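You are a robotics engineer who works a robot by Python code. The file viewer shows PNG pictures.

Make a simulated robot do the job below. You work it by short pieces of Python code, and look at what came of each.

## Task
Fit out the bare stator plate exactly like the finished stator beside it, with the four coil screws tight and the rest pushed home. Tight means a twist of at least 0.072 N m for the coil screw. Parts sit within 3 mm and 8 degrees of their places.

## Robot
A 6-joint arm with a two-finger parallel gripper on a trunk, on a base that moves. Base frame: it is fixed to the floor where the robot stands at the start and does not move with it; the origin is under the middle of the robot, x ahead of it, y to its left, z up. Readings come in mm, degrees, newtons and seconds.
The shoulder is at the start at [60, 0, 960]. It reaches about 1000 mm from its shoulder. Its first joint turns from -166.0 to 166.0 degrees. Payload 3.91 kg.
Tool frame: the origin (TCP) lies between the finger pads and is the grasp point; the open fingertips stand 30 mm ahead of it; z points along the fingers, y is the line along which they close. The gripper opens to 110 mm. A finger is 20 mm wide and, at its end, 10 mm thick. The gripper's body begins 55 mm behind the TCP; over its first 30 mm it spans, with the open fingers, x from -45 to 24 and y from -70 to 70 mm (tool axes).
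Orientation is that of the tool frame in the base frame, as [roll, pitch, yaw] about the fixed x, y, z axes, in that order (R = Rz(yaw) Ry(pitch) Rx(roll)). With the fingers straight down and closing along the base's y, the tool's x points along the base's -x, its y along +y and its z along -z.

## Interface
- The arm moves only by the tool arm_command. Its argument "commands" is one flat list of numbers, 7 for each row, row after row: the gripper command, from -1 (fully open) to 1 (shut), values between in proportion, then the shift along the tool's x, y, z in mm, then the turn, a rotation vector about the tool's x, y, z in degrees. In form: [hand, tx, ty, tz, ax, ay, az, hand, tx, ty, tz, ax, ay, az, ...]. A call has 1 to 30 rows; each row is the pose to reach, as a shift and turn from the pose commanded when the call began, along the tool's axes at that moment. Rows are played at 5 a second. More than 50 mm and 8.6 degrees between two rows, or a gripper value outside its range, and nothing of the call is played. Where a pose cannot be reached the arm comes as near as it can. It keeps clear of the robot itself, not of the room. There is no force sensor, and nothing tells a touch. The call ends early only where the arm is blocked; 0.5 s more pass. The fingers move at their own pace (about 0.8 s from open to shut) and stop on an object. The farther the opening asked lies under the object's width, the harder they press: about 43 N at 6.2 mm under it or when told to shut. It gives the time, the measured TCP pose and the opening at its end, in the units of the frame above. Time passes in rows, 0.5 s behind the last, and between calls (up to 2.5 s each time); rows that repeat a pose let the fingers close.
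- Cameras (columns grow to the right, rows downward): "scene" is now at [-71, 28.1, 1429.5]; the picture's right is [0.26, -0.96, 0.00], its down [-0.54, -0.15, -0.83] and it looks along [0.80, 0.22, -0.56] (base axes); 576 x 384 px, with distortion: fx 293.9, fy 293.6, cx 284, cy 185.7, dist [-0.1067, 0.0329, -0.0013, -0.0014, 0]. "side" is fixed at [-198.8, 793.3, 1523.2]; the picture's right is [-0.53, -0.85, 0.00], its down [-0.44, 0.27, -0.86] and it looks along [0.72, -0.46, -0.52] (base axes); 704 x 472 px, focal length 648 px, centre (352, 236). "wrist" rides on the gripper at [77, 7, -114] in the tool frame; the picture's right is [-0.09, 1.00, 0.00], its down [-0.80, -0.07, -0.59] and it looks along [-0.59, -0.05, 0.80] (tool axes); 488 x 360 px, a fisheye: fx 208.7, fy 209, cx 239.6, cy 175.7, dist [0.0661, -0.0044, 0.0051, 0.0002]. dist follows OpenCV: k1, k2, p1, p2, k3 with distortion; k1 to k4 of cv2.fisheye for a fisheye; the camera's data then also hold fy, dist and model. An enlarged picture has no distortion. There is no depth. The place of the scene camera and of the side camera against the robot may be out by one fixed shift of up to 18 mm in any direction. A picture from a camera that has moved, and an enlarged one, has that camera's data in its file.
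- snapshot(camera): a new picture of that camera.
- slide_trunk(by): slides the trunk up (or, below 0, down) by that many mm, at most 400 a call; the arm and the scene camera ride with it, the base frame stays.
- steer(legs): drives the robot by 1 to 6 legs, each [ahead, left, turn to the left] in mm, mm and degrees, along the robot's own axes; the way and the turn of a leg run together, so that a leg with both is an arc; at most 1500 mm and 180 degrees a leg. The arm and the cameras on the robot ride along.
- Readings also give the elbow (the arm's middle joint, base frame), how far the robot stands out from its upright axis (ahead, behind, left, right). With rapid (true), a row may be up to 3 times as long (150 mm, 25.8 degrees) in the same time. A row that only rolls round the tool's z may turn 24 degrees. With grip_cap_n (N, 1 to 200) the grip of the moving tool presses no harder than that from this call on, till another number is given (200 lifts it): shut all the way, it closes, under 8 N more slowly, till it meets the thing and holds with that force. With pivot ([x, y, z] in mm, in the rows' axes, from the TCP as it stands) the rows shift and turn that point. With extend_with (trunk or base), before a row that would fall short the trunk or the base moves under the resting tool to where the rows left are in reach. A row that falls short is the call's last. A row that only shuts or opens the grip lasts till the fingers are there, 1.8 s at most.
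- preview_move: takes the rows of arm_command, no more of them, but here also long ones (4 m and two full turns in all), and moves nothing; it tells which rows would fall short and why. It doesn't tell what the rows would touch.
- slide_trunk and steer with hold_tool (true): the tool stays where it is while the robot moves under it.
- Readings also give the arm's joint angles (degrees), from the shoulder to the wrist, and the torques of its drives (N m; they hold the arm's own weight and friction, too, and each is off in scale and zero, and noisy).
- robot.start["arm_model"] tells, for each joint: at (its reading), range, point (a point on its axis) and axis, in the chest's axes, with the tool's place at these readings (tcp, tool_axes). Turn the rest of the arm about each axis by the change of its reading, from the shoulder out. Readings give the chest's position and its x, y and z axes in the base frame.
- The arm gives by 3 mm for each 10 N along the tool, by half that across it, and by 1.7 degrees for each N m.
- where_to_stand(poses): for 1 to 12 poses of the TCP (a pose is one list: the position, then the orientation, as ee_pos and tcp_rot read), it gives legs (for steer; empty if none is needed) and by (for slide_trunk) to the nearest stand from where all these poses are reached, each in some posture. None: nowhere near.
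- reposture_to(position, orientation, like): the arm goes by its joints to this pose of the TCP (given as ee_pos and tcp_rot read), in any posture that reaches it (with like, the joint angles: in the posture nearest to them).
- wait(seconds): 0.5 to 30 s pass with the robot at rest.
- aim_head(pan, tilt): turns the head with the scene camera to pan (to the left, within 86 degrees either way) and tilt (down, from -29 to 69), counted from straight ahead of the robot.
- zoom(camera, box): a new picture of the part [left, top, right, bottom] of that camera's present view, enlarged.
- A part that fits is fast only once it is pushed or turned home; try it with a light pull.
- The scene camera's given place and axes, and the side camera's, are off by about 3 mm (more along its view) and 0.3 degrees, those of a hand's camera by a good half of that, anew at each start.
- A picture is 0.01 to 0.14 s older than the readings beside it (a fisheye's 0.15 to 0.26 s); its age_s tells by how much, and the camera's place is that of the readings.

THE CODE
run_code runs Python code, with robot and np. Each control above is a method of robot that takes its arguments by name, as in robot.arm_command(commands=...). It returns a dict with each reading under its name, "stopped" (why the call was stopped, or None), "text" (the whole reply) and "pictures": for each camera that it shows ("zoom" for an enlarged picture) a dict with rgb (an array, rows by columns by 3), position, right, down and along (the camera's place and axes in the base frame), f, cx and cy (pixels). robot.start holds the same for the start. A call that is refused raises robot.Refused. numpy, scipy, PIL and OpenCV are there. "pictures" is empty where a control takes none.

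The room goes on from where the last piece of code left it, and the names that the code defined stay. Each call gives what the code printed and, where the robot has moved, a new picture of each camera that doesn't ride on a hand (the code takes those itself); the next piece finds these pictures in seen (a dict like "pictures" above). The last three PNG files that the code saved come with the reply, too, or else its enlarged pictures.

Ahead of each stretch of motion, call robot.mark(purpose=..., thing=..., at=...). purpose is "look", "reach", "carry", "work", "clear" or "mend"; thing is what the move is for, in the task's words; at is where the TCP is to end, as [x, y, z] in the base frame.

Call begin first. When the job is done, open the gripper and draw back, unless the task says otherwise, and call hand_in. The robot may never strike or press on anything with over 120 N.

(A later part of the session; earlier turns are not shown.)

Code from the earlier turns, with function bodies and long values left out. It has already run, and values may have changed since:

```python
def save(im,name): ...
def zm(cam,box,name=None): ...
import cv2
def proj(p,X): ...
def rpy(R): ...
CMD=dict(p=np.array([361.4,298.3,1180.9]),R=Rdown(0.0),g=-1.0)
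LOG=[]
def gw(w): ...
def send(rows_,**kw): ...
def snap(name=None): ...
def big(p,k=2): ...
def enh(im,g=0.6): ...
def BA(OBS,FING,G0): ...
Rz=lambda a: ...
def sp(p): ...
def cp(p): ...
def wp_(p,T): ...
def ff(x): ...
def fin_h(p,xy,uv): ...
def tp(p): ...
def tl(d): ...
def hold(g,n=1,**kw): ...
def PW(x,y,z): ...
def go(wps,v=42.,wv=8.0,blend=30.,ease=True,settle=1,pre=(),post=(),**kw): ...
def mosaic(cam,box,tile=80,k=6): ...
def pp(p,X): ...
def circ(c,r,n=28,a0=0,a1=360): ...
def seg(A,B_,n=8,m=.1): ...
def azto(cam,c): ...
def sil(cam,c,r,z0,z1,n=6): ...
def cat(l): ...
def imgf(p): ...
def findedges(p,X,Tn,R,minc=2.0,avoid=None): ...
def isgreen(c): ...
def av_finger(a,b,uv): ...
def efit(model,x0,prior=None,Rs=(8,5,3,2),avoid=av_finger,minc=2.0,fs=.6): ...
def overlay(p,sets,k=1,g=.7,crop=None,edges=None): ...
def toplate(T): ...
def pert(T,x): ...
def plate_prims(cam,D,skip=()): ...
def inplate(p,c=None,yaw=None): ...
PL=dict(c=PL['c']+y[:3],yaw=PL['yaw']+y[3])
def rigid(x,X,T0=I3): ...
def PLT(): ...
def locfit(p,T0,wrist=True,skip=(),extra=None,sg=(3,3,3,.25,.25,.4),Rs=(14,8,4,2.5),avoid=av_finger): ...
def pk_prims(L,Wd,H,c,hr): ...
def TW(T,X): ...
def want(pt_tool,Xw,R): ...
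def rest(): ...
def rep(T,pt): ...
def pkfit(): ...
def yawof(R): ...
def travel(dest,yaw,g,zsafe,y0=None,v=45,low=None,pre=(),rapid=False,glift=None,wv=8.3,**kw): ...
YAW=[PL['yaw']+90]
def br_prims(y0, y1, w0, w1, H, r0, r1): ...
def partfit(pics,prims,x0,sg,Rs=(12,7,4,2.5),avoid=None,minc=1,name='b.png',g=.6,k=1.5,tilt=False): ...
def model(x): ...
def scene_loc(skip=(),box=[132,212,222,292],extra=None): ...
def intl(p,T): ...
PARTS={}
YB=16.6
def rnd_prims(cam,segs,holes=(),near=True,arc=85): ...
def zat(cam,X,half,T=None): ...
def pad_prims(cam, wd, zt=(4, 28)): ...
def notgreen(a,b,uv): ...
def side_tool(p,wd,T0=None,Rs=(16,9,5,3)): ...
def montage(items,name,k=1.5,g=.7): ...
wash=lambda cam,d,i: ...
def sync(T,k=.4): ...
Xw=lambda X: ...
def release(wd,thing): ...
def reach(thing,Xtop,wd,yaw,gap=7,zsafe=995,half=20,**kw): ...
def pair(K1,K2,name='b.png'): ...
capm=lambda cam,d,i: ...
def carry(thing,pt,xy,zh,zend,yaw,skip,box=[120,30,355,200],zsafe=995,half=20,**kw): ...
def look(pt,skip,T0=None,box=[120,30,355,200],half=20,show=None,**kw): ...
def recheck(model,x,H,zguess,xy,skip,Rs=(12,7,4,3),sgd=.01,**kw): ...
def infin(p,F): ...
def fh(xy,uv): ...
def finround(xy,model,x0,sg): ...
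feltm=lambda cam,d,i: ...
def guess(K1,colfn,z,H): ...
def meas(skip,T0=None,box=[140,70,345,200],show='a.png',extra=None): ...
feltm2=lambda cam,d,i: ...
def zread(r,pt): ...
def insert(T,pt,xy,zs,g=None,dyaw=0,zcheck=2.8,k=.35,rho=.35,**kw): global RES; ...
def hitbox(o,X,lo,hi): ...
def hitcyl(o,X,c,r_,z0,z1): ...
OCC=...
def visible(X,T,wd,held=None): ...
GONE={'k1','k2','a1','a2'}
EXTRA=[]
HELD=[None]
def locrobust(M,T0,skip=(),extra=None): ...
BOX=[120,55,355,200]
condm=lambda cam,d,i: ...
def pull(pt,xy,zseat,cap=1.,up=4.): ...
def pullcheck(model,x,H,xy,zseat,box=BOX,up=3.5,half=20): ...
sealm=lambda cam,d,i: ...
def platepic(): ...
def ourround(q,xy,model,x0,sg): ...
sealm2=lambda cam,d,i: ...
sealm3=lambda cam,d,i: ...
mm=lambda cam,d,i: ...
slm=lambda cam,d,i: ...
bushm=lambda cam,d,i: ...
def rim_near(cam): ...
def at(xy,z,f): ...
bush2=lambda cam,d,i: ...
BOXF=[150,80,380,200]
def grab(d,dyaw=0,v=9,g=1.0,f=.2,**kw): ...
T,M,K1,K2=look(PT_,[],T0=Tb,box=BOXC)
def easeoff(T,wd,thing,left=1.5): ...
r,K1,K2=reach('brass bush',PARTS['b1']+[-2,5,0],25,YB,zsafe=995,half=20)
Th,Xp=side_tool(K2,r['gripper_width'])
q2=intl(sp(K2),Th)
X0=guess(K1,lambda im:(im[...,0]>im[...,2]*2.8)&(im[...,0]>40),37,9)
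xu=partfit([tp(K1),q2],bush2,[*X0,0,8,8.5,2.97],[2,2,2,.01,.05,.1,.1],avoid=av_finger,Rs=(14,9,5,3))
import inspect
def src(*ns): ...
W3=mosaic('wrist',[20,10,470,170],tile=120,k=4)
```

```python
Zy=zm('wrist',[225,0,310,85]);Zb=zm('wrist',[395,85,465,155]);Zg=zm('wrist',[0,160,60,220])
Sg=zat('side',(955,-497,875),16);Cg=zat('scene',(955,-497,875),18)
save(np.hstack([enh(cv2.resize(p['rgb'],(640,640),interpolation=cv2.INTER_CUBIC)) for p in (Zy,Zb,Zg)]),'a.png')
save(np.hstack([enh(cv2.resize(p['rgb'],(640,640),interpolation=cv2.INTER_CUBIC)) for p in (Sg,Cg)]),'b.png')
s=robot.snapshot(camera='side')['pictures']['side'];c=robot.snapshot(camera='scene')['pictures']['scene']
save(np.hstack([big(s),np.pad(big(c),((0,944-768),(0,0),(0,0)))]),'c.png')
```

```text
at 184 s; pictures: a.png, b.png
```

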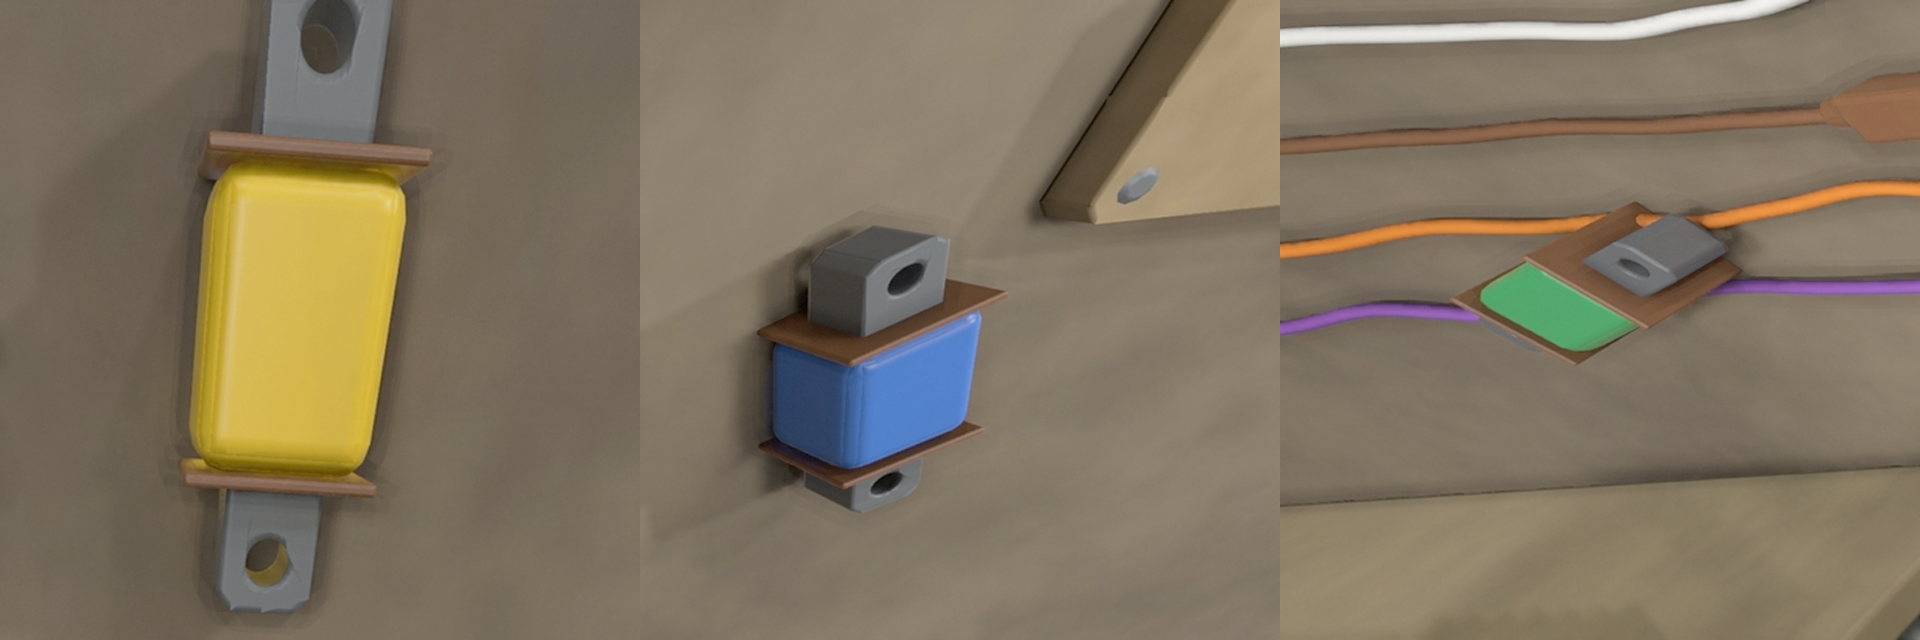

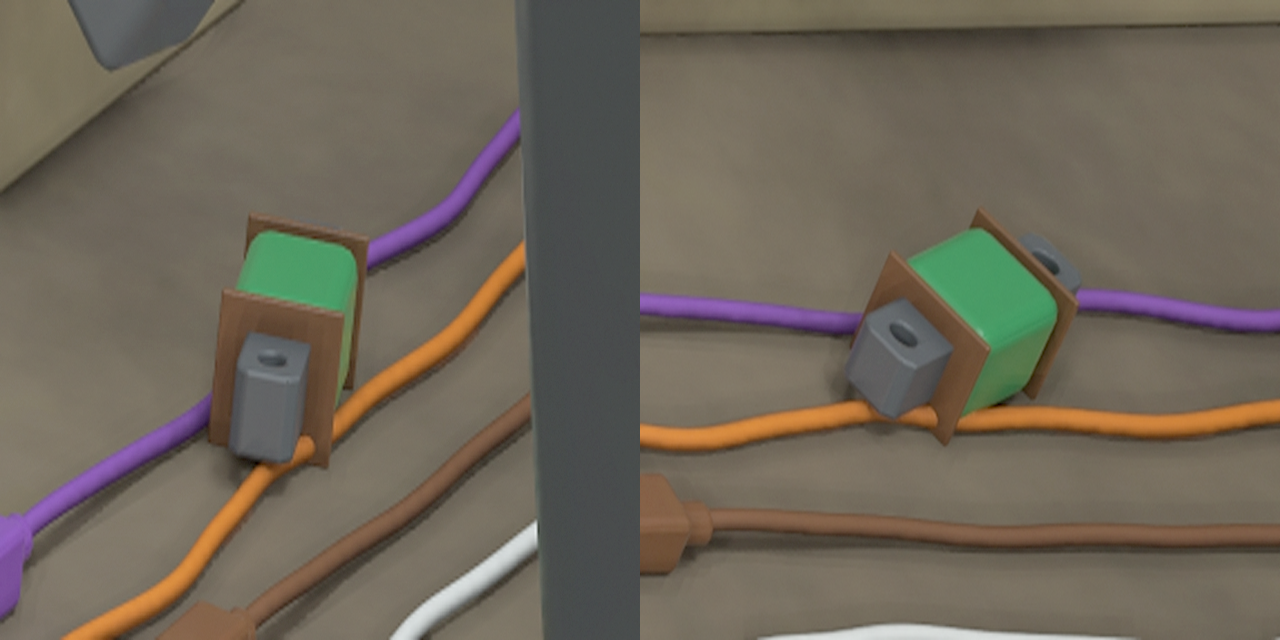

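```python
robot.mark(purpose='reach',thing='brass bush',at=list(tl([xu[0],xu[1],xu[2]-24.2])))
r=grab([xu[0],xu[1],xu[2]-24.2],v=6)
print(r['gripper_width'])
if 13<r['gripper_width']<16.5 and not r['stopped']:
    PT_=[0,0,33.2]; HELD[0]=((-9,-9,23),(9,9,41))
    r,T,M,K1,K2=carry('brass bush',PT_,(0,75),11.5,0,31.8,[],box=BOXF,zsafe=1000)
    pair(K1,K2)
```

```text
t 185.6 cmd [ 849.17 -216.6   898.65] err [-2.77 -2.5   1.75] rot [-0.15  0.16  0.  ] w 14.6 q [13.8, 38.6, 0.0, 80.8, -0.1, 60.6, -30.4] 
14.6
t 191.0 cmd [671.63 432.96 954.04] err [-0.83 -1.96 -1.34] rot [-0.17 -0.1  -0.3 ] w 14.5 q [-62.7, 38.6, 0.0, 71.0, -0.1, 70.4, 31.1] 
loc d [-0.61 -1.39 -0.91] [-0.03 -0.04 -0.22] med 0.23 n 93 sd [0.04 0.05 0.05 0.06 0.04 0.03]
at 192 s; pictures: scene, side, b.png
```

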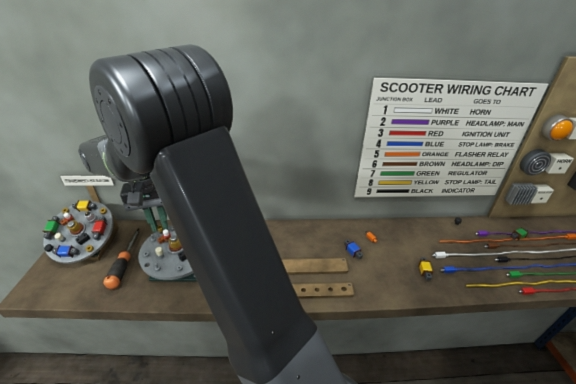

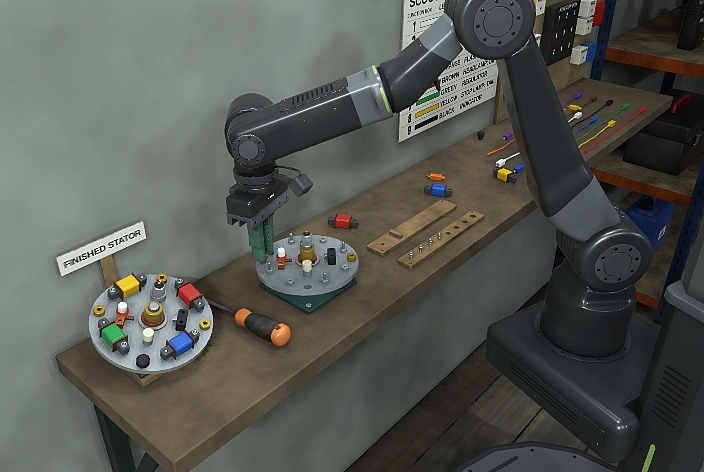

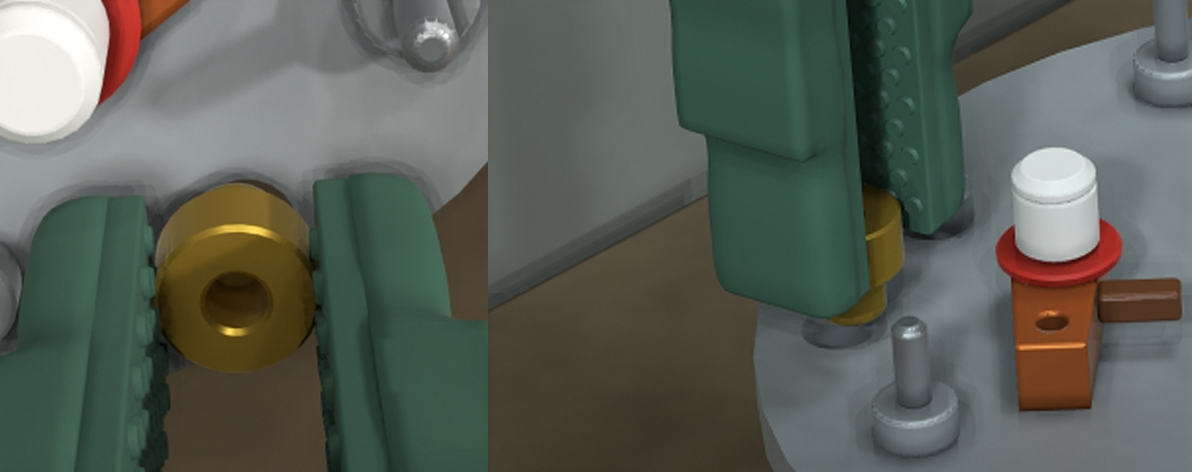

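```python
xu=partfit([tp(K1),intl(sp(K2),T)],bushm,[0,0,24.4,0,8,8.55,2.96,4.91,7.86],[2,2,2,.01,.05,.05,.05,.05,.05],avoid=av_finger,Rs=(16,9,5,3))
PT_=xu[:3]+[0,0,8.6];rep(T,PT_)
```

```text
part [ 0.79 -0.   24.18 -0.    8.    8.5   3.    4.99  7.93] med 0.37 sd [0.02 0.01 0.04 0.01 0.01 0.03 0.01 0.02 0.04]
part at [-0.24 72.8  11.01] rpy [-179.95    0.02 -120.21]
at 192 s; pictures: b.png
```

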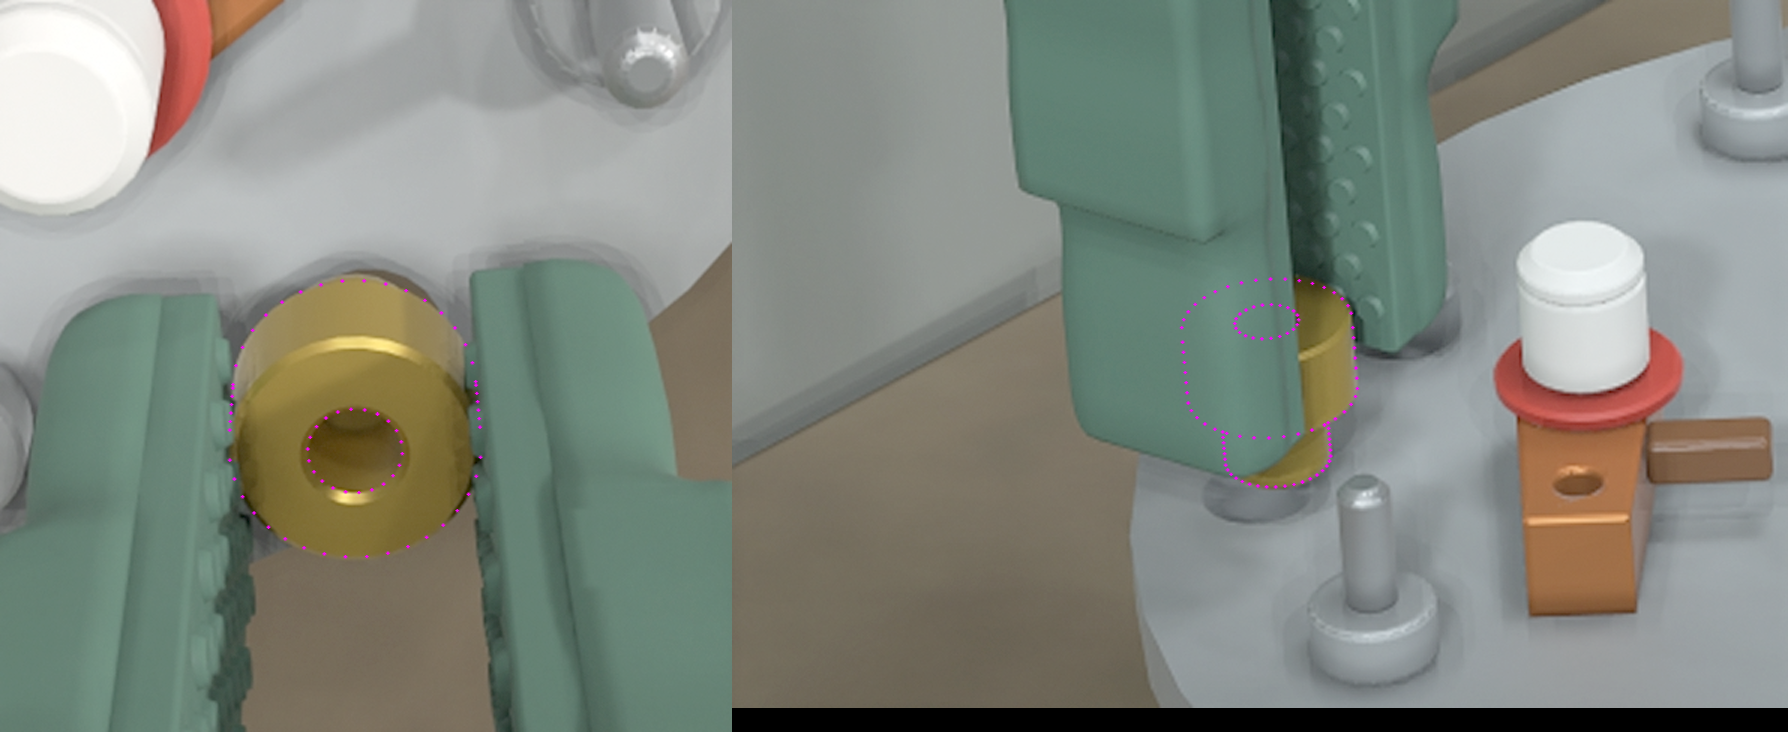

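```python
robot.mark(purpose='carry',thing='brass bush',at=list(want(PT_,PW(0,75,2.3),CMD['R'])))
r,ok=insert(T,PT_,(0,75),[(10.5,9.5,8,6,4,2.5)])
print(zread(r,PT_))
T,M,K1,K2=look(PT_,[],box=BOXF)
x2=partfit([tp(K1),intl(sp(K2),T)],bush2,xu[:7],[2,2,3,.01,.01,.01,.01],avoid=av_finger,Rs=(9,5,3))
rep(T,x2[:3]+[0,0,8.6])
```

```text
offset [-0.61 -1.39 -0.91] res [-0.12 -0.33 -0.21]
t 193.0 cmd [672.42 433.7  944.82] err [ 0.68 -1.1  -0.12] rot [-0.13  0.04 -0.26] w 14.5 q [-62.6, 39.3, 0.0, 71.1, -0.1, 69.5, 31.0] 
2.5815719431387834
loc d [-0.24 -0.82  1.64] [-0.01  0.03 -0.15] med 0.27 n 82 sd [0.04 0.04 0.05 0.06 0.05 0.03]
part [ 0.45 -0.04 24.77 -0.    8.02  8.51  3.01] med 0.29 sd [0.03 0.01 0.06 0.01 0.01 0.01 0.01]
part at [ 0.32 74.77  3.75] rpy [-180.     -0.03 -120.19]
at 193 s; pictures: scene, side, b.png
```

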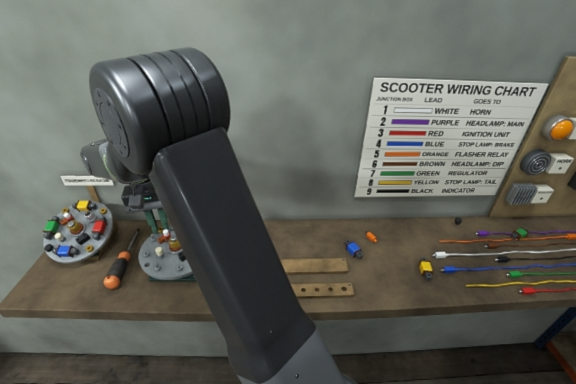

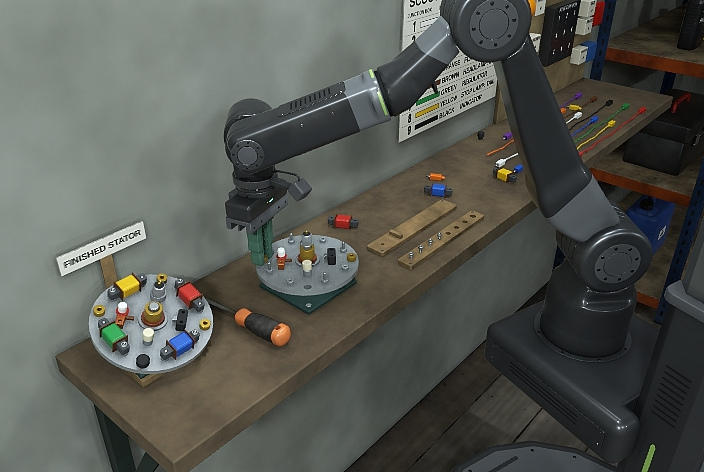

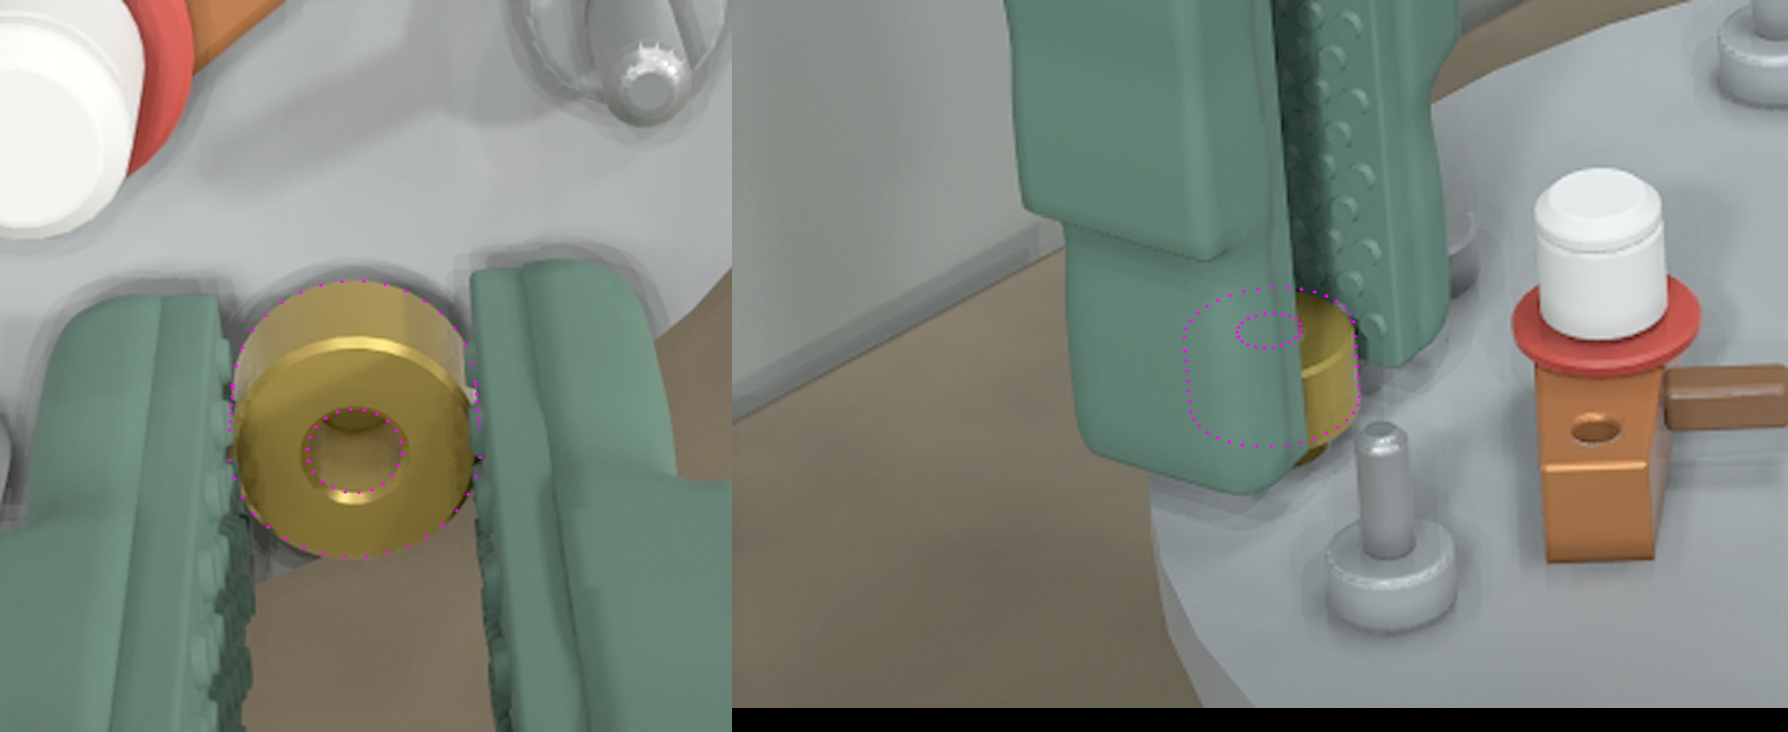

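```python
p=CMD['p']+[0,0,-1.0]
r=send([(1.,p,CMD['R']),(gw(20),p,CMD['R'])],grip_cap_n=200);r=rest()
HELD[0]=((-9,-9,23),(9,9,41))
T,M,K1,K2=look(PT_,[],box=BOXF)
x2=partfit([tp(K1),intl(sp(K2),T)],bush2,np.r_[xu[:2],xu[2]+2,xu[3:7]],[2,2,3,.01,.01,.01,.01],avoid=av_finger,Rs=(12,7,5,3))
rep(T,x2[:3])
q=inplate(sp(K2));imgf(q)
def m_(x):
    X,Tn=bush2(q['position']-[0,75,x[0]],[8,8.55,2.96],1);return [(q,X+[0,75,x[0]],Tn)]
for z0 in (8.6,9.6):
    x,inf=efit(m_,[z0],None,Rs=(5,3,2),avoid=av_finger);print(x,inf['med'],inf['n'])
```

```text
t 193.7 cmd [672.42 433.7  943.82] err [-1.02 -1.4   1.68] rot [-0.22 -0.01 -0.26] w 19.5 q [-62.7, 39.4, 0.0, 71.2, -0.1, 69.5, 31.1] 
loc d [-0.18 -0.91  0.45] [-0.15  0.19 -0.15] med 0.2 n 64 sd [0.04 0.04 0.05 0.06 0.05 0.03]
part [ 0.49  0.52 26.4  -0.    8.03  8.51  3.  ] med 0.31 sd [0.02 0.01 0.03 0.01 0.01 0.01 0.01]
part at [-0.12 74.87  8.54] rpy [-179.97   -0.24 -120.18]
[8.44] 0.6901446585445021 20
[9.48] 0.8173820414882685 17
at 194 s; pictures: scene, side, b.png
```

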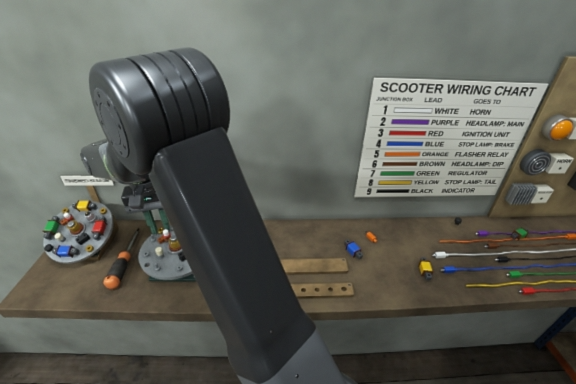

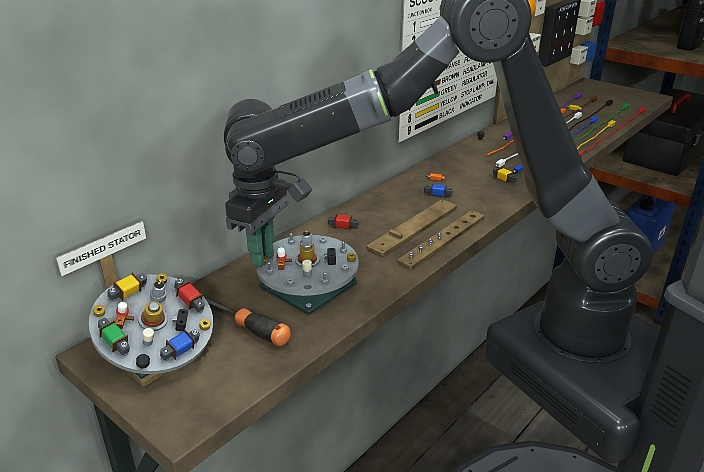

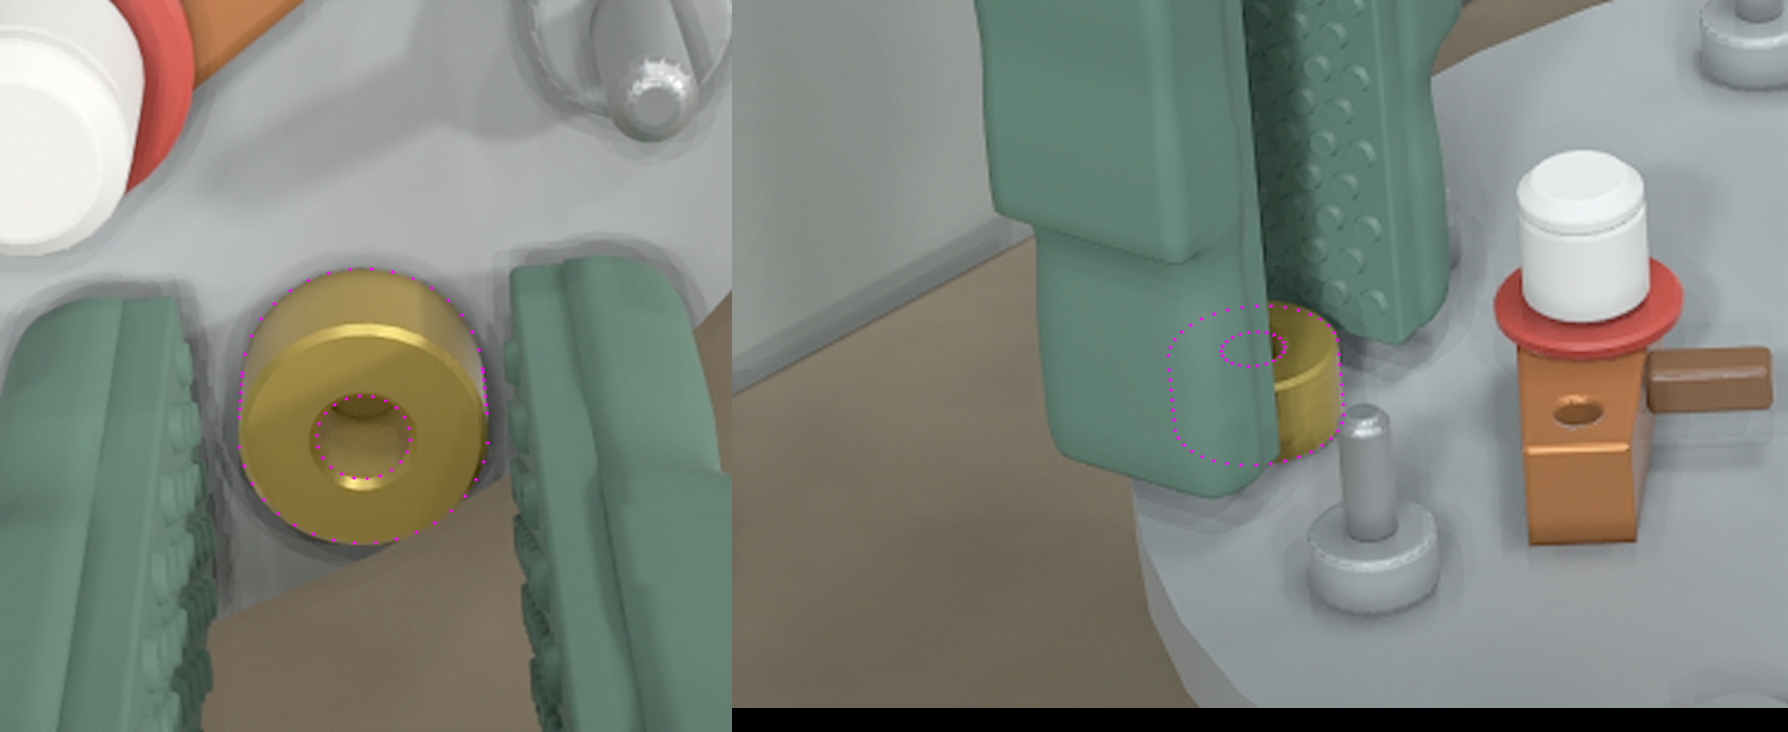

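```python
ims=[]
for xy in [(0,75),(0,-75),(75,0)]:
    K=zat('side',PW(*xy,5),10);q=inplate(sp(K));row_=[]
    k=900/q['rgb'].shape[0]/1.5
    im=enh(cv2.resize(q['rgb'],None,fx=k,fy=k,interpolation=cv2.INTER_CUBIC),.7).copy()
    for z,col in ((8.6,(255,0,255)),(0.1,(0,255,255))):
        X=circ((xy[0],xy[1],z),8 if z<1 else 7.6,40)[0]
        for u,v in pp(q,X): cv2.circle(im,(int((u*k-.5)*16),int((v*k-.5)*16)),18,col,-1,cv2.LINE_AA,4)
    ims.append(im);print(q['f'],q['rgb'].shape,np.linalg.norm(pp(q,[xy[0],xy[1],1])-pp(q,[xy[0],xy[1],0]))*k)
save(np.hstack(ims),'b.png')
```

```text
10374.5 (472, 704, 3) 10.090880761863975
10374.5 (472, 704, 3) 10.008148598376613
10374.5 (472, 704, 3) 9.694562084736623
at 194 s; pictures: none, as the robot has not moved
```

View b.png

```text
The path b.png is not an absolute path, it should start with `/`. Maybe you meant /b.png?
```

```python
import os;print(os.getcwd())
save(np.hstack([i[:,150:-150] for i in ims]),'c1.png')
```

```text
/workdir/runs/start0
at 194 s; pictures: c1.png
```

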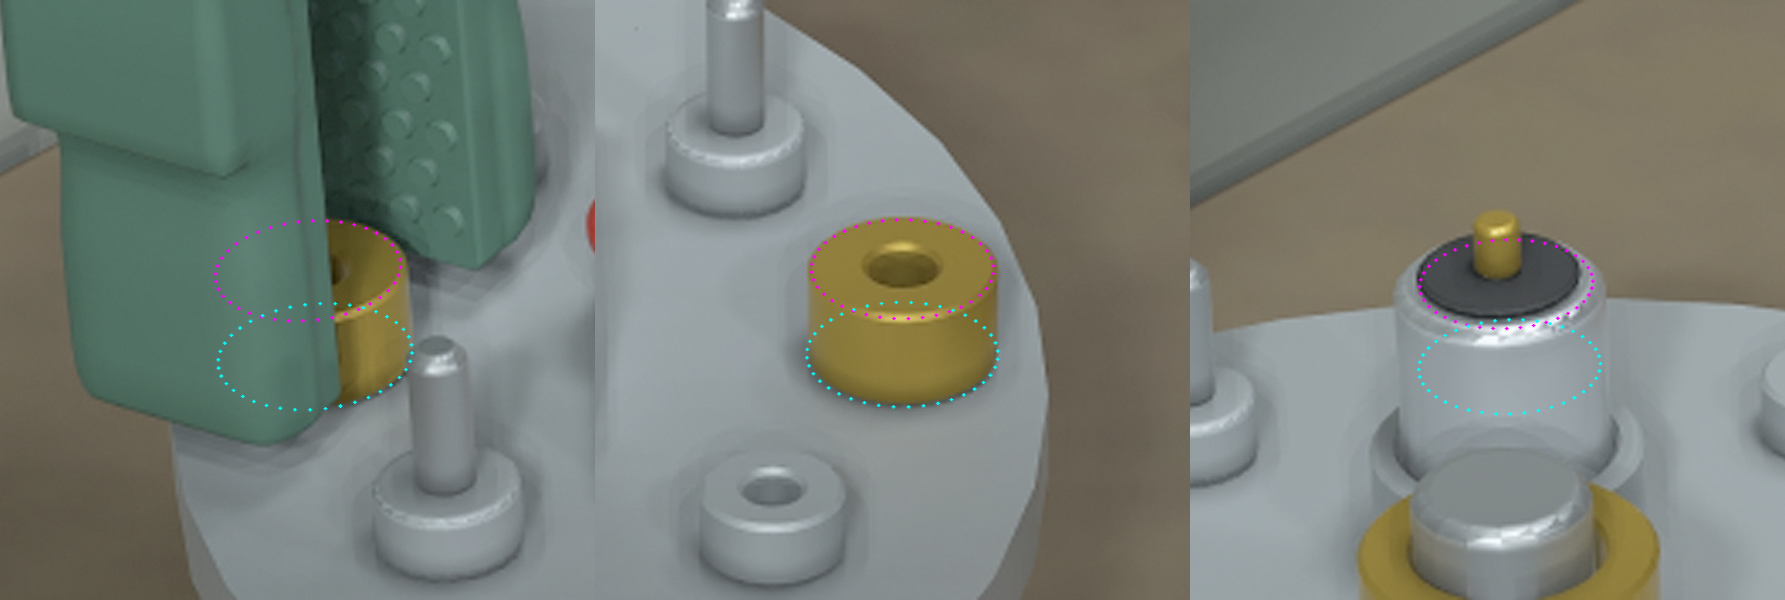

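```python
bx=lambda X,h:(lambda u,v:[int(u)-h,int(v)-h,int(u)+h,int(v)+h])(*proj(sp(robot.snapshot(camera='side')['pictures']['side']),X))
box3=bx(PW(0,75,5),12)
Kb=np.mean([zm('side',box3)['rgb'].astype(float) for i in range(3)],0)
p=CMD['p']+[0,0,-1.0];R=CMD['R']
robot.mark(purpose='work',thing='brass bush',at=list(p-[0,0,8]))
r=send([(CMD['g'],p,R),(1.,p,R)]+[(1.,p-[0,0,d],R) for d in (3,6,8.5,8.5)])
print(r['joint torques'])
Kp=zm('side',box3)['rgb']
robot.mark(purpose='clear',thing='brass bush',at=list(p+[0,0,40]))
r=send([(1.,p-[0,0,4],R),(1.,p-[0,0,1],R),(gw(20),p-[0,0,1],R),(gw(20),p+[0,0,1],R)]);r=rest()
Ka=np.mean([zm('side',box3)['rgb'].astype(float) for i in range(3)],0)
d=np.clip(128+(Ka-Kb)*2,0,255)
save(np.hstack([cv2.resize(enh(i.astype(np.uint8))[:,116:-116],None,fx=1.0,fy=1.0) for i in (Kb,Kp,Ka)]+[d.astype(np.uint8)[:,116:-116]]),'c2.png')
```

```text
t 195.9 cmd [672.42 433.7  934.32] err [-1.02  0.2   9.98] rot [-0.06 -0.27 -0.16] w 14.5 q [-62.7, 39.6, 0.0, 71.2, -0.2, 69.1, 31.1] 
[-0.84, -10.32, -0.13, -1.99, 0.48, -0.12, 0.19]
t 197.5 cmd [672.42 433.7  943.82] err [-0.12 -1.2   1.68] rot [-0.27  0.07 -0.06] w 19.4 q [-62.6, 39.5, 0.0, 71.1, -0.1, 69.6, 31.1]
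at 198 s; pictures: scene, side, c2.png
```

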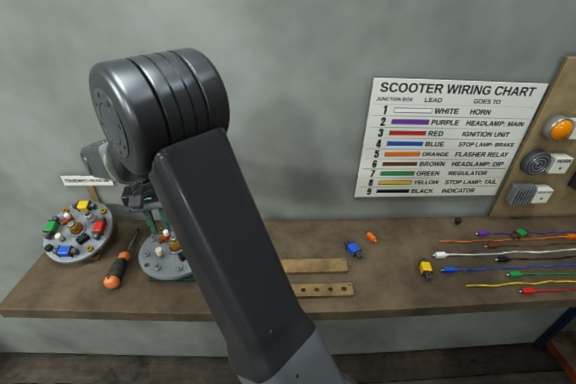

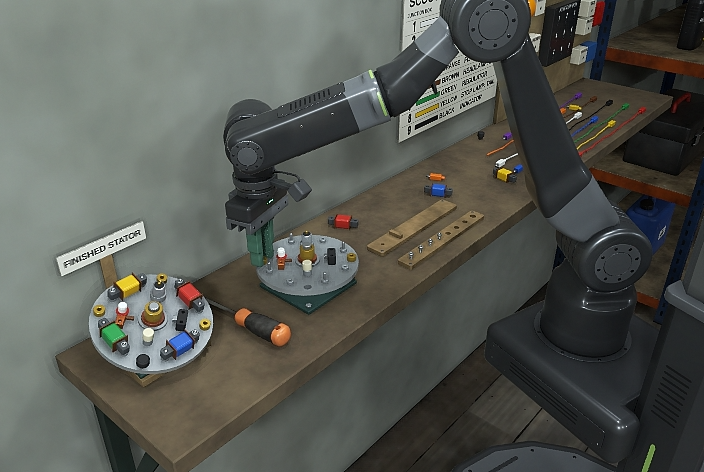

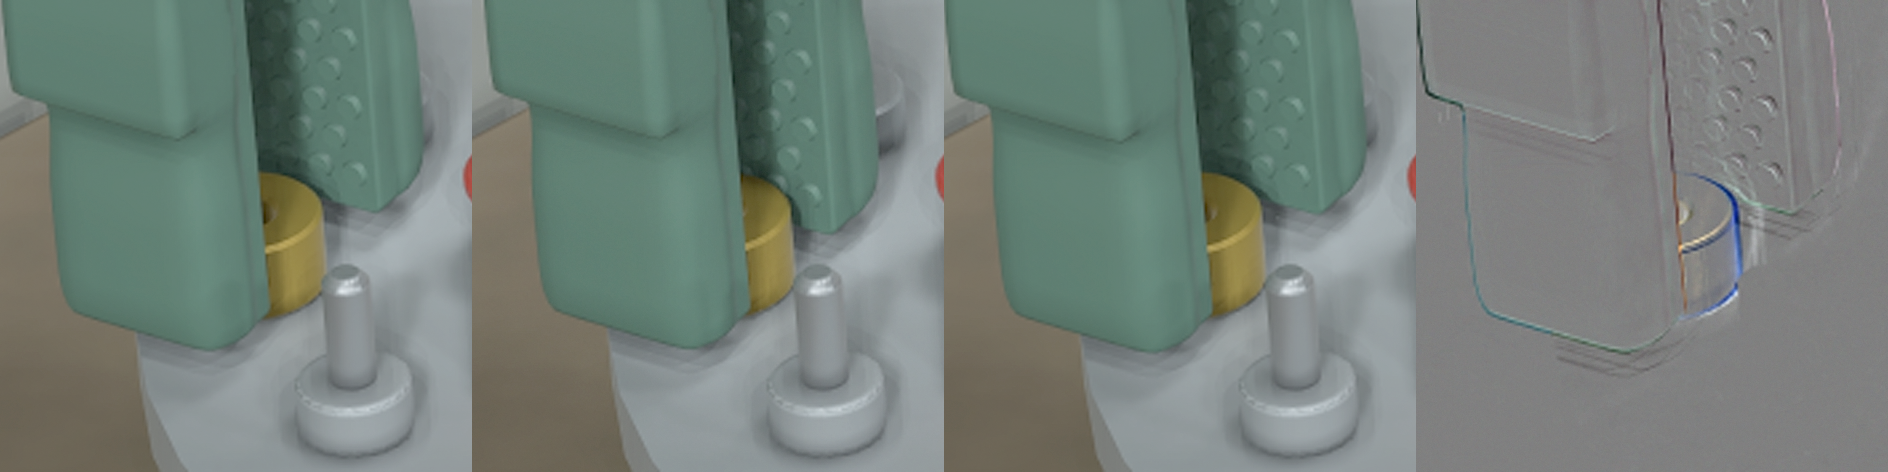

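```python
HELD[0]=None;OCC.append(('c',(0,75),8.3,0,9.2))
for i,l in enumerate(LOG):
    p=toplate((l['p'],l['R']));r_=l['r']
    if np.hypot(*p[0][:2])<100: print(i,r_['clock'],(p[0]-[0,0,30]).round(1),'yaw',round(rpy(p[1])[2],0),'ez',round(l['e'][2],1),'w',r_['gripper_width'],'tq',r_['joint torques'][1],r_['joint torques'][3],'Tz',None if 'T' not in l else round(toplate(l['T'])[0][2]-30,2))
```

```text
4 13.2 [  0.3 -41.6  55.5] yaw -91.0 ez 0.7 w 27.2 tq -13.33 -7.6 Tz None
5 14.9 [  0.  -41.2  16.5] yaw -90.0 ez -0.7 w 27.2 tq -14.76 -6.59 Tz None
6 15.9 [ -0.2 -41.2  15.8] yaw -90.0 ez 1.4 w 27.2 tq -14.46 -7.12 Tz 16.16
7 17.6 [ -0.2 -41.2   2. ] yaw -90.0 ez 3.7 w 27.2 tq -9.24 -3.16 Tz 6.75
8 18.9 [ -0.2 -41.2   8.4] yaw -90.0 ez -0.4 w 27.2 tq -13.95 -6.84 Tz 7.26
9 19.9 [ -0.2 -41.2  10.4] yaw -90.0 ez -1.2 w 27.2 tq -14.57 -6.28 Tz 9.7
10 22.2 [ -0.2 -41.2  -3.5] yaw -90.0 ez 9.8 w 27.2 tq -4.26 0.93 Tz 6.48
11 23.6 [ -0.2 -41.2   9.1] yaw -90.0 ez -0.6 w 27.2 tq -14.6 -6.78 Tz 8.98
12 26.5 [ -0.2 -41.2   4.7] yaw -90.0 ez 2.4 w 27.2 tq -11.39 -4.58 Tz 6.47
13 28.5 [ -0.2 -41.2  11.5] yaw -90.0 ez -1.3 w 28.1 tq -14.8 -6.69 Tz 11.16
14 31.3 [ -0.2 -41.   -8.5] yaw -90.0 ez 13.7 w 27.5 tq -0.79 3.32 Tz 4.94
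15 32.9 [ -0.2 -41.    3.7] yaw -90.0 ez 1.1 w 28.0 tq -13.3 -5.26 Tz None
16 34.3 [ -0.2 -41.    9. ] yaw -90.0 ez -1.6 w 28.0 tq -14.94 -7.02 Tz 7.92
17 35.9 [ -0.2 -41.    9. ] yaw -90.0 ez -1.4 w 35.7 tq -14.16 -6.89 Tz 8.02
20 49.3 [-8.1 43.  29.7] yaw -90.0 ez 0.3 w 29.2 tq -17.49 -7.8 Tz 30.38
21 50.9 [-8.  40.6 20.3] yaw -90.0 ez -0.0 w 29.2 tq -17.48 -8.95 Tz None
22 52.0 [-8.  40.6  0.3] yaw -90.0 ez 4.2 w 29.2 tq -12.17 -5.57 Tz 4.51
23 53.4 [-8.  40.6  3.3] yaw -90.0 ez 1.2 w 29.2 tq -17.37 -8.79 Tz None
24 54.2 [-8.  40.6  3.3] yaw -90.0 ez -0.6 w 36.1 tq -18.63 -7.11 Tz None
27 63.2 [-0.  43.  25.2] yaw -135.0 ez -1.0 w 17.1 tq -18.7 -7.39 Tz 25.44
28 65.1 [-0.7 42.3 12.3] yaw -135.0 ez 2.0 w 17.1 tq -17.98 -7.51 Tz None
29 66.4 [-0.7 42.3 12.3] yaw -135.0 ez 2.5 w 24.0 tq -18.17 -7.32 Tz None
32 74.0 [-0.  43.  31.1] yaw -135.0 ez -0.8 w 10.7 tq -17.99 -7.43 Tz 30.12
33 75.9 [ 0.2 43.1 15.5] yaw -135.0 ez 3.7 w 10.7 tq -16.93 -6.22 Tz 18.69
34 77.5 [ 0.2 43.1  7.8] yaw -135.0 ez 9.6 w 10.8 tq -9.42 -2.17 Tz 17.52
35 79.7 [ 0.2 43.1 21.5] yaw -135.0 ez -0.4 w 11.9 tq -20.02 -8.48 Tz 21.86
36 81.1 [-0.4 42.4 21.9] yaw -135.0 ez 2.5 w 19.6 tq -17.67 -7.55 Tz None
39 88.6 [-40.   -0.   30.6] yaw -135.0 ez -0.0 w 13.4 tq -15.83 -7.65 Tz 32.06
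40 90.0 [-40.1  -0.   21.8] yaw -135.0 ez 6.0 w 13.4 tq -9.65 -3.56 Tz 26.96
41 91.5 [-40.8  -0.8  22.3] yaw -135.0 ez 5.5 w 13.4 tq -9.87 -3.41 Tz 26.96
42 93.2 [-40.8  -0.8   7.3] yaw -135.0 ez 7.8 w 13.4 tq -6.71 -2.54 Tz 15.88
43 96.0 [-40.3  -0.3  19.9] yaw -135.0 ez -2.1 w 14.3 tq -16.43 -7.63 Tz 19.25
44 97.3 [-40.3  -0.3  19.9] yaw -135.0 ez -2.0 w 22.1 tq -15.73 -7.11 Tz 19.16
47 106.1 [43.   0.  33.7] yaw -135.0 ez -1.1 w 16.6 tq -16.53 -7.3 Tz 33.3
48 107.8 [42.4 -0.7 25.8] yaw -135.0 ez 1.5 w 16.6 tq -14.63 -5.94 Tz None
49 109.0 [42.4 -0.7 10.8] yaw -135.0 ez 7.5 w 16.6 tq -7.69 -1.64 Tz 18.11
50 111.4 [42.4 -0.8 21.6] yaw -135.0 ez -1.7 w 17.6 tq -18.41 -8.28 Tz 20.29
51 112.4 [42.4 -0.8 21.6] yaw -135.0 ez -0.6 w 25.6 tq -15.85 -7.64 Tz None
54 121.1 [ 0.  0. 44.] yaw -125.0 ez 1.2 w 31.1 tq -16.26 -7.5 Tz 44.91
55 123.3 [ 0.2  0.1 33.7] yaw -125.0 ez 0.9 w 31.1 tq -15.44 -6.03 Tz None
56 125.1 [ 0.2  0.1 -3.3] yaw -125.0 ez 9.5 w 31.1 tq -5.31 0.09 Tz 5.46
57 127.1 [0.3 0.1 8.7] yaw -125.0 ez -2.4 w 31.8 tq -17.38 -6.89 Tz 5.51
58 128.6 [0.3 0.1 8.7] yaw -125.0 ez -1.0 w 36.9 tq -15.92 -7.07 Tz None
61 137.4 [ 0.  0. 47.] yaw -125.0 ez -0.1 w 23.1 tq -15.9 -7.68 Tz 46.69
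62 139.6 [-0.1  0.1 38.8] yaw -125.0 ez -0.4 w 23.1 tq -16.75 -6.94 Tz None
63 141.2 [-0.1  0.1 11.3] yaw -125.0 ez 8.7 w 23.1 tq -7.05 -0.39 Tz 19.51
64 143.4 [ 0.1  0.1 22.5] yaw -125.0 ez 0.3 w 23.7 tq -16.59 -7.79 Tz 22.41
65 144.5 [ 0.1  0.1 17.3] yaw -125.0 ez 1.7 w 24.4 tq -14.36 -5.6 Tz None
66 145.3 [ 0.1  0.1 17.3] yaw -125.0 ez -0.8 w 31.2 tq -15.98 -7.29 Tz None
69 155.1 [ -0.  -75.   14.7] yaw -135.0 ez 0.9 w 14.6 tq -12.82 -6.54 Tz 14.75
70 156.8 [  0.4 -74.6   6.4] yaw -135.0 ez 0.1 w 14.6 tq -12.53 -5.63 Tz None
71 157.7 [  0.4 -74.6  -5.1] yaw -135.0 ez 7.5 w 14.6 tq -5.26 -0.71 Tz 2.2
72 159.9 [  0.6 -74.6   5.3] yaw -135.0 ez -1.1 w 15.5 tq -13.36 -6.18 Tz 3.84
73 161.2 [  0.6 -74.6   5.3] yaw -135.0 ez 0.3 w 20.6 tq -12.46 -6.93 Tz 4.29
76 172.5 [75.  -0.  14.7] yaw -150.0 ez 0.8 w 14.8 tq -17.14 -7.23 Tz 15.16
77 174.3 [75.2  0.3  5.6] yaw -150.0 ez 1.7 w 14.8 tq -16.24 -7.38 Tz None
78 175.1 [75.2  0.3  5.6] yaw -150.0 ez 1.8 w 20.8 tq -16.76 -7.1 Tz 6.0
79 177.5 [75.2  0.3 -1.9] yaw -150.0 ez 8.7 w 14.5 tq -8.31 -1.02 Tz 5.05
80 179.1 [75.2  0.3  3.5] yaw -150.0 ez 0.3 w 20.7 tq -17.33 -7.12 Tz None
83 191.0 [ 0.  75.  14.7] yaw -120.0 ez -1.3 w 14.5 tq -19.98 -7.81 Tz 13.79
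84 193.0 [ 0.3 76.   5.5] yaw -120.0 ez -0.1 w 14.5 tq -19.9 -7.69 Tz 7.12
85 193.7 [ 0.3 76.   4.5] yaw -120.0 ez 1.7 w 19.5 tq -19.91 -7.61 Tz 4.93
86 195.9 [ 0.3 76.  -5. ] yaw -120.0 ez 10.0 w 14.5 tq -10.32 -1.99 Tz None
87 197.5 [ 0.3 76.   4.5] yaw -120.0 ez 1.7 w 19.4 tq -20.06 -7.33 Tz None
at 198 s; pictures: none, as the robot has not moved
```

```python
def hoverat(thing,xy,ztip,yaw,wd,zend,zs=50,box=BOX,purpose='mend',**kw):
    robot.mark(purpose=purpose,thing=thing,at=list(PW(*xy,zend+30)))
    r=travel(PW(*xy,ztip+30),yaw,gw(wd),PL['c'][2]+zs+30,**kw)
    return (r,)+look([0,0,34],[],box=box)
boxP=[262,222,352,282]
r,T,M,K1,K2=hoverat('brass sleeve',(0,0),36,26.8,31,19.5,zs=46)
print(toplate(T)[0]);pair(K1,K2,'c3.png')
Pbefore=mosaic('side',[250,215,366,303],tile=78,k=6)
```

```text
t 199.4 cmd [636.18 366.86 975.34] err [-3.18 -0.56  0.36] rot [-0.18 -0.09  0.1 ] w 30.6 q [-63.1, 28.5, 0.0, 83.2, -0.1, 68.4, 36.2] 
loc d [-1.69 -0.62  1.39] [-0.08  0.1   0.09] med 0.27 n 275 sd [0.02 0.02 0.01 0.02 0.02 0.01]
[-1.19 -1.34 67.39]
at 200 s; pictures: scene, side, c3.png
```

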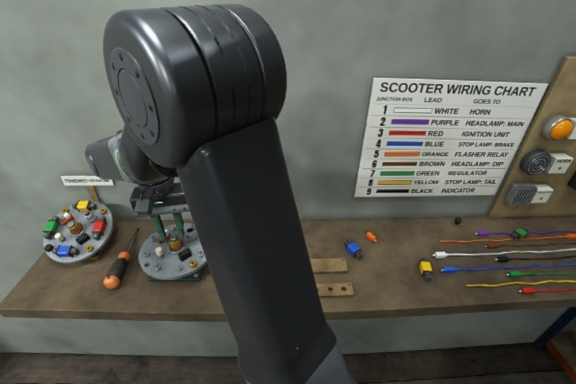

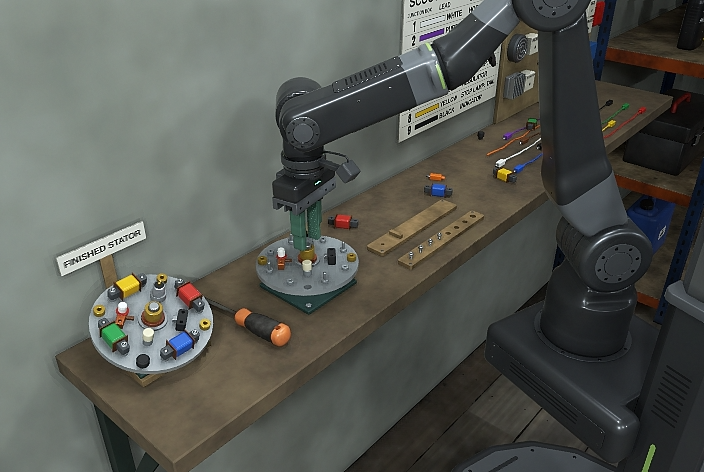

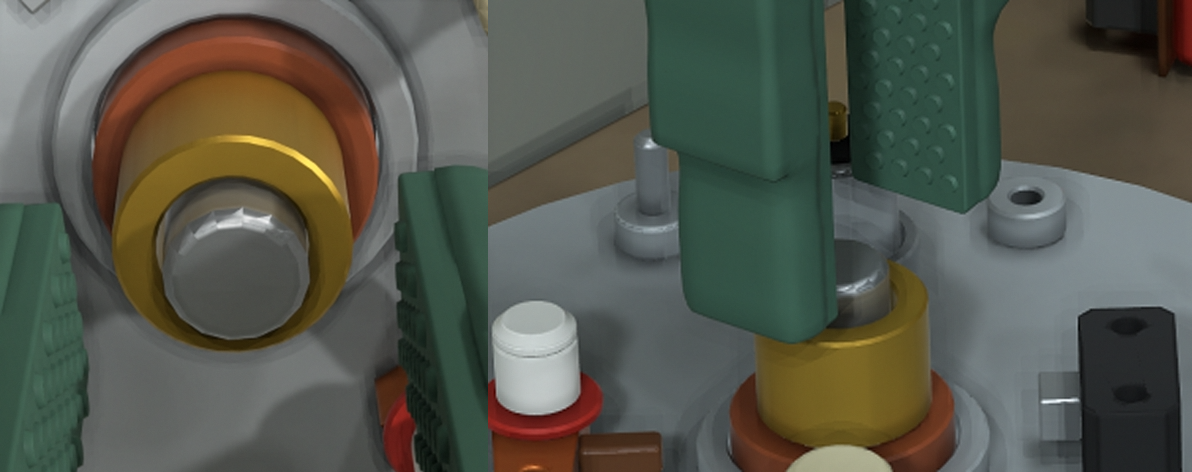

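```python
def reseat(T,thing,xy,zg,lift,eng,over=8.5,k=.6):
    d=T[0]-CMD['p'];R=CMD['R'];tg=lambda z:PW(*xy,z+30)-k*d*[1,1,.6]
    z0=toplate(T)[0][2]-30;g=CMD['g']
    robot.mark(purpose='mend',thing=thing,at=list(tg(zg)))
    n=max(2,int(np.ceil((z0-zg)/7)))
    rows_=[(g,tg(z),R) for z in np.linspace(z0-2,zg,n+1)]+[(1.,tg(zg),R)]
    n=max(2,int(np.ceil(lift/9)))
    rows_+=[(1.,tg(zg+lift*i/n),R) for i in range(1,n+1)]+[(1.,tg(zg+lift),R)]+[(1.,tg(zg+lift-eng*f),R) for f in (.35,.7,1)]
    r=send(rows_,grip_cap_n=200);return r,tg
r,tg=reseat(T,'brass sleeve',(0,0),19.5,27,8)
dz=r['ee_pos'][2]-CMD['p'][2];print(dz,r['joint torques'])
if dz<2.8 and not r['stopped']:
    robot.mark(purpose='work',thing='brass sleeve',at=list(tg(19.5)))
    r=send([(1.,tg(z),CMD['R']) for z in (32,25,20,16,12,10.5)]);print(r['joint torques'])
T,M,K1,K2=look([0,0,30],[],T0=(np.array(r['ee_pos']),CMD['R']),box=BOX);print(toplate(T)[0]);pair(K1,K2,'c3.png')
```

```text
t 203.5 cmd [637.19 367.23 977.34] err [-1.69 -0.83  1.86] rot [-0.31 -0.05  0.1 ] w 23.0 q [-62.9, 28.6, 0.0, 82.6, -0.1, 69.0, 36.0] 
1.8607352361365201 [-0.86, -15.67, -0.17, -7.38, -0.83, -0.11, 0.1]
t 205.0 cmd [637.19 367.23 949.34] err [-0.19 -1.13  8.06] rot [-0.09 -0.05  0.1 ] w 23.0 q [-62.7, 30.1, 0.0, 84.2, 0.0, 65.8, 35.8] 
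[-0.36, -6.44, -0.4, -1.2, 0.05, -0.53, 0.11]
loc d [-0.1   0.62  0.74] [0.05 0.17 0.14] med 0.26 n 242 sd [0.02 0.02 0.01 0.01 0.02 0.01]
[ 0.7   0.21 48.8 ]
at 205 s; pictures: scene, side, c3.png
```

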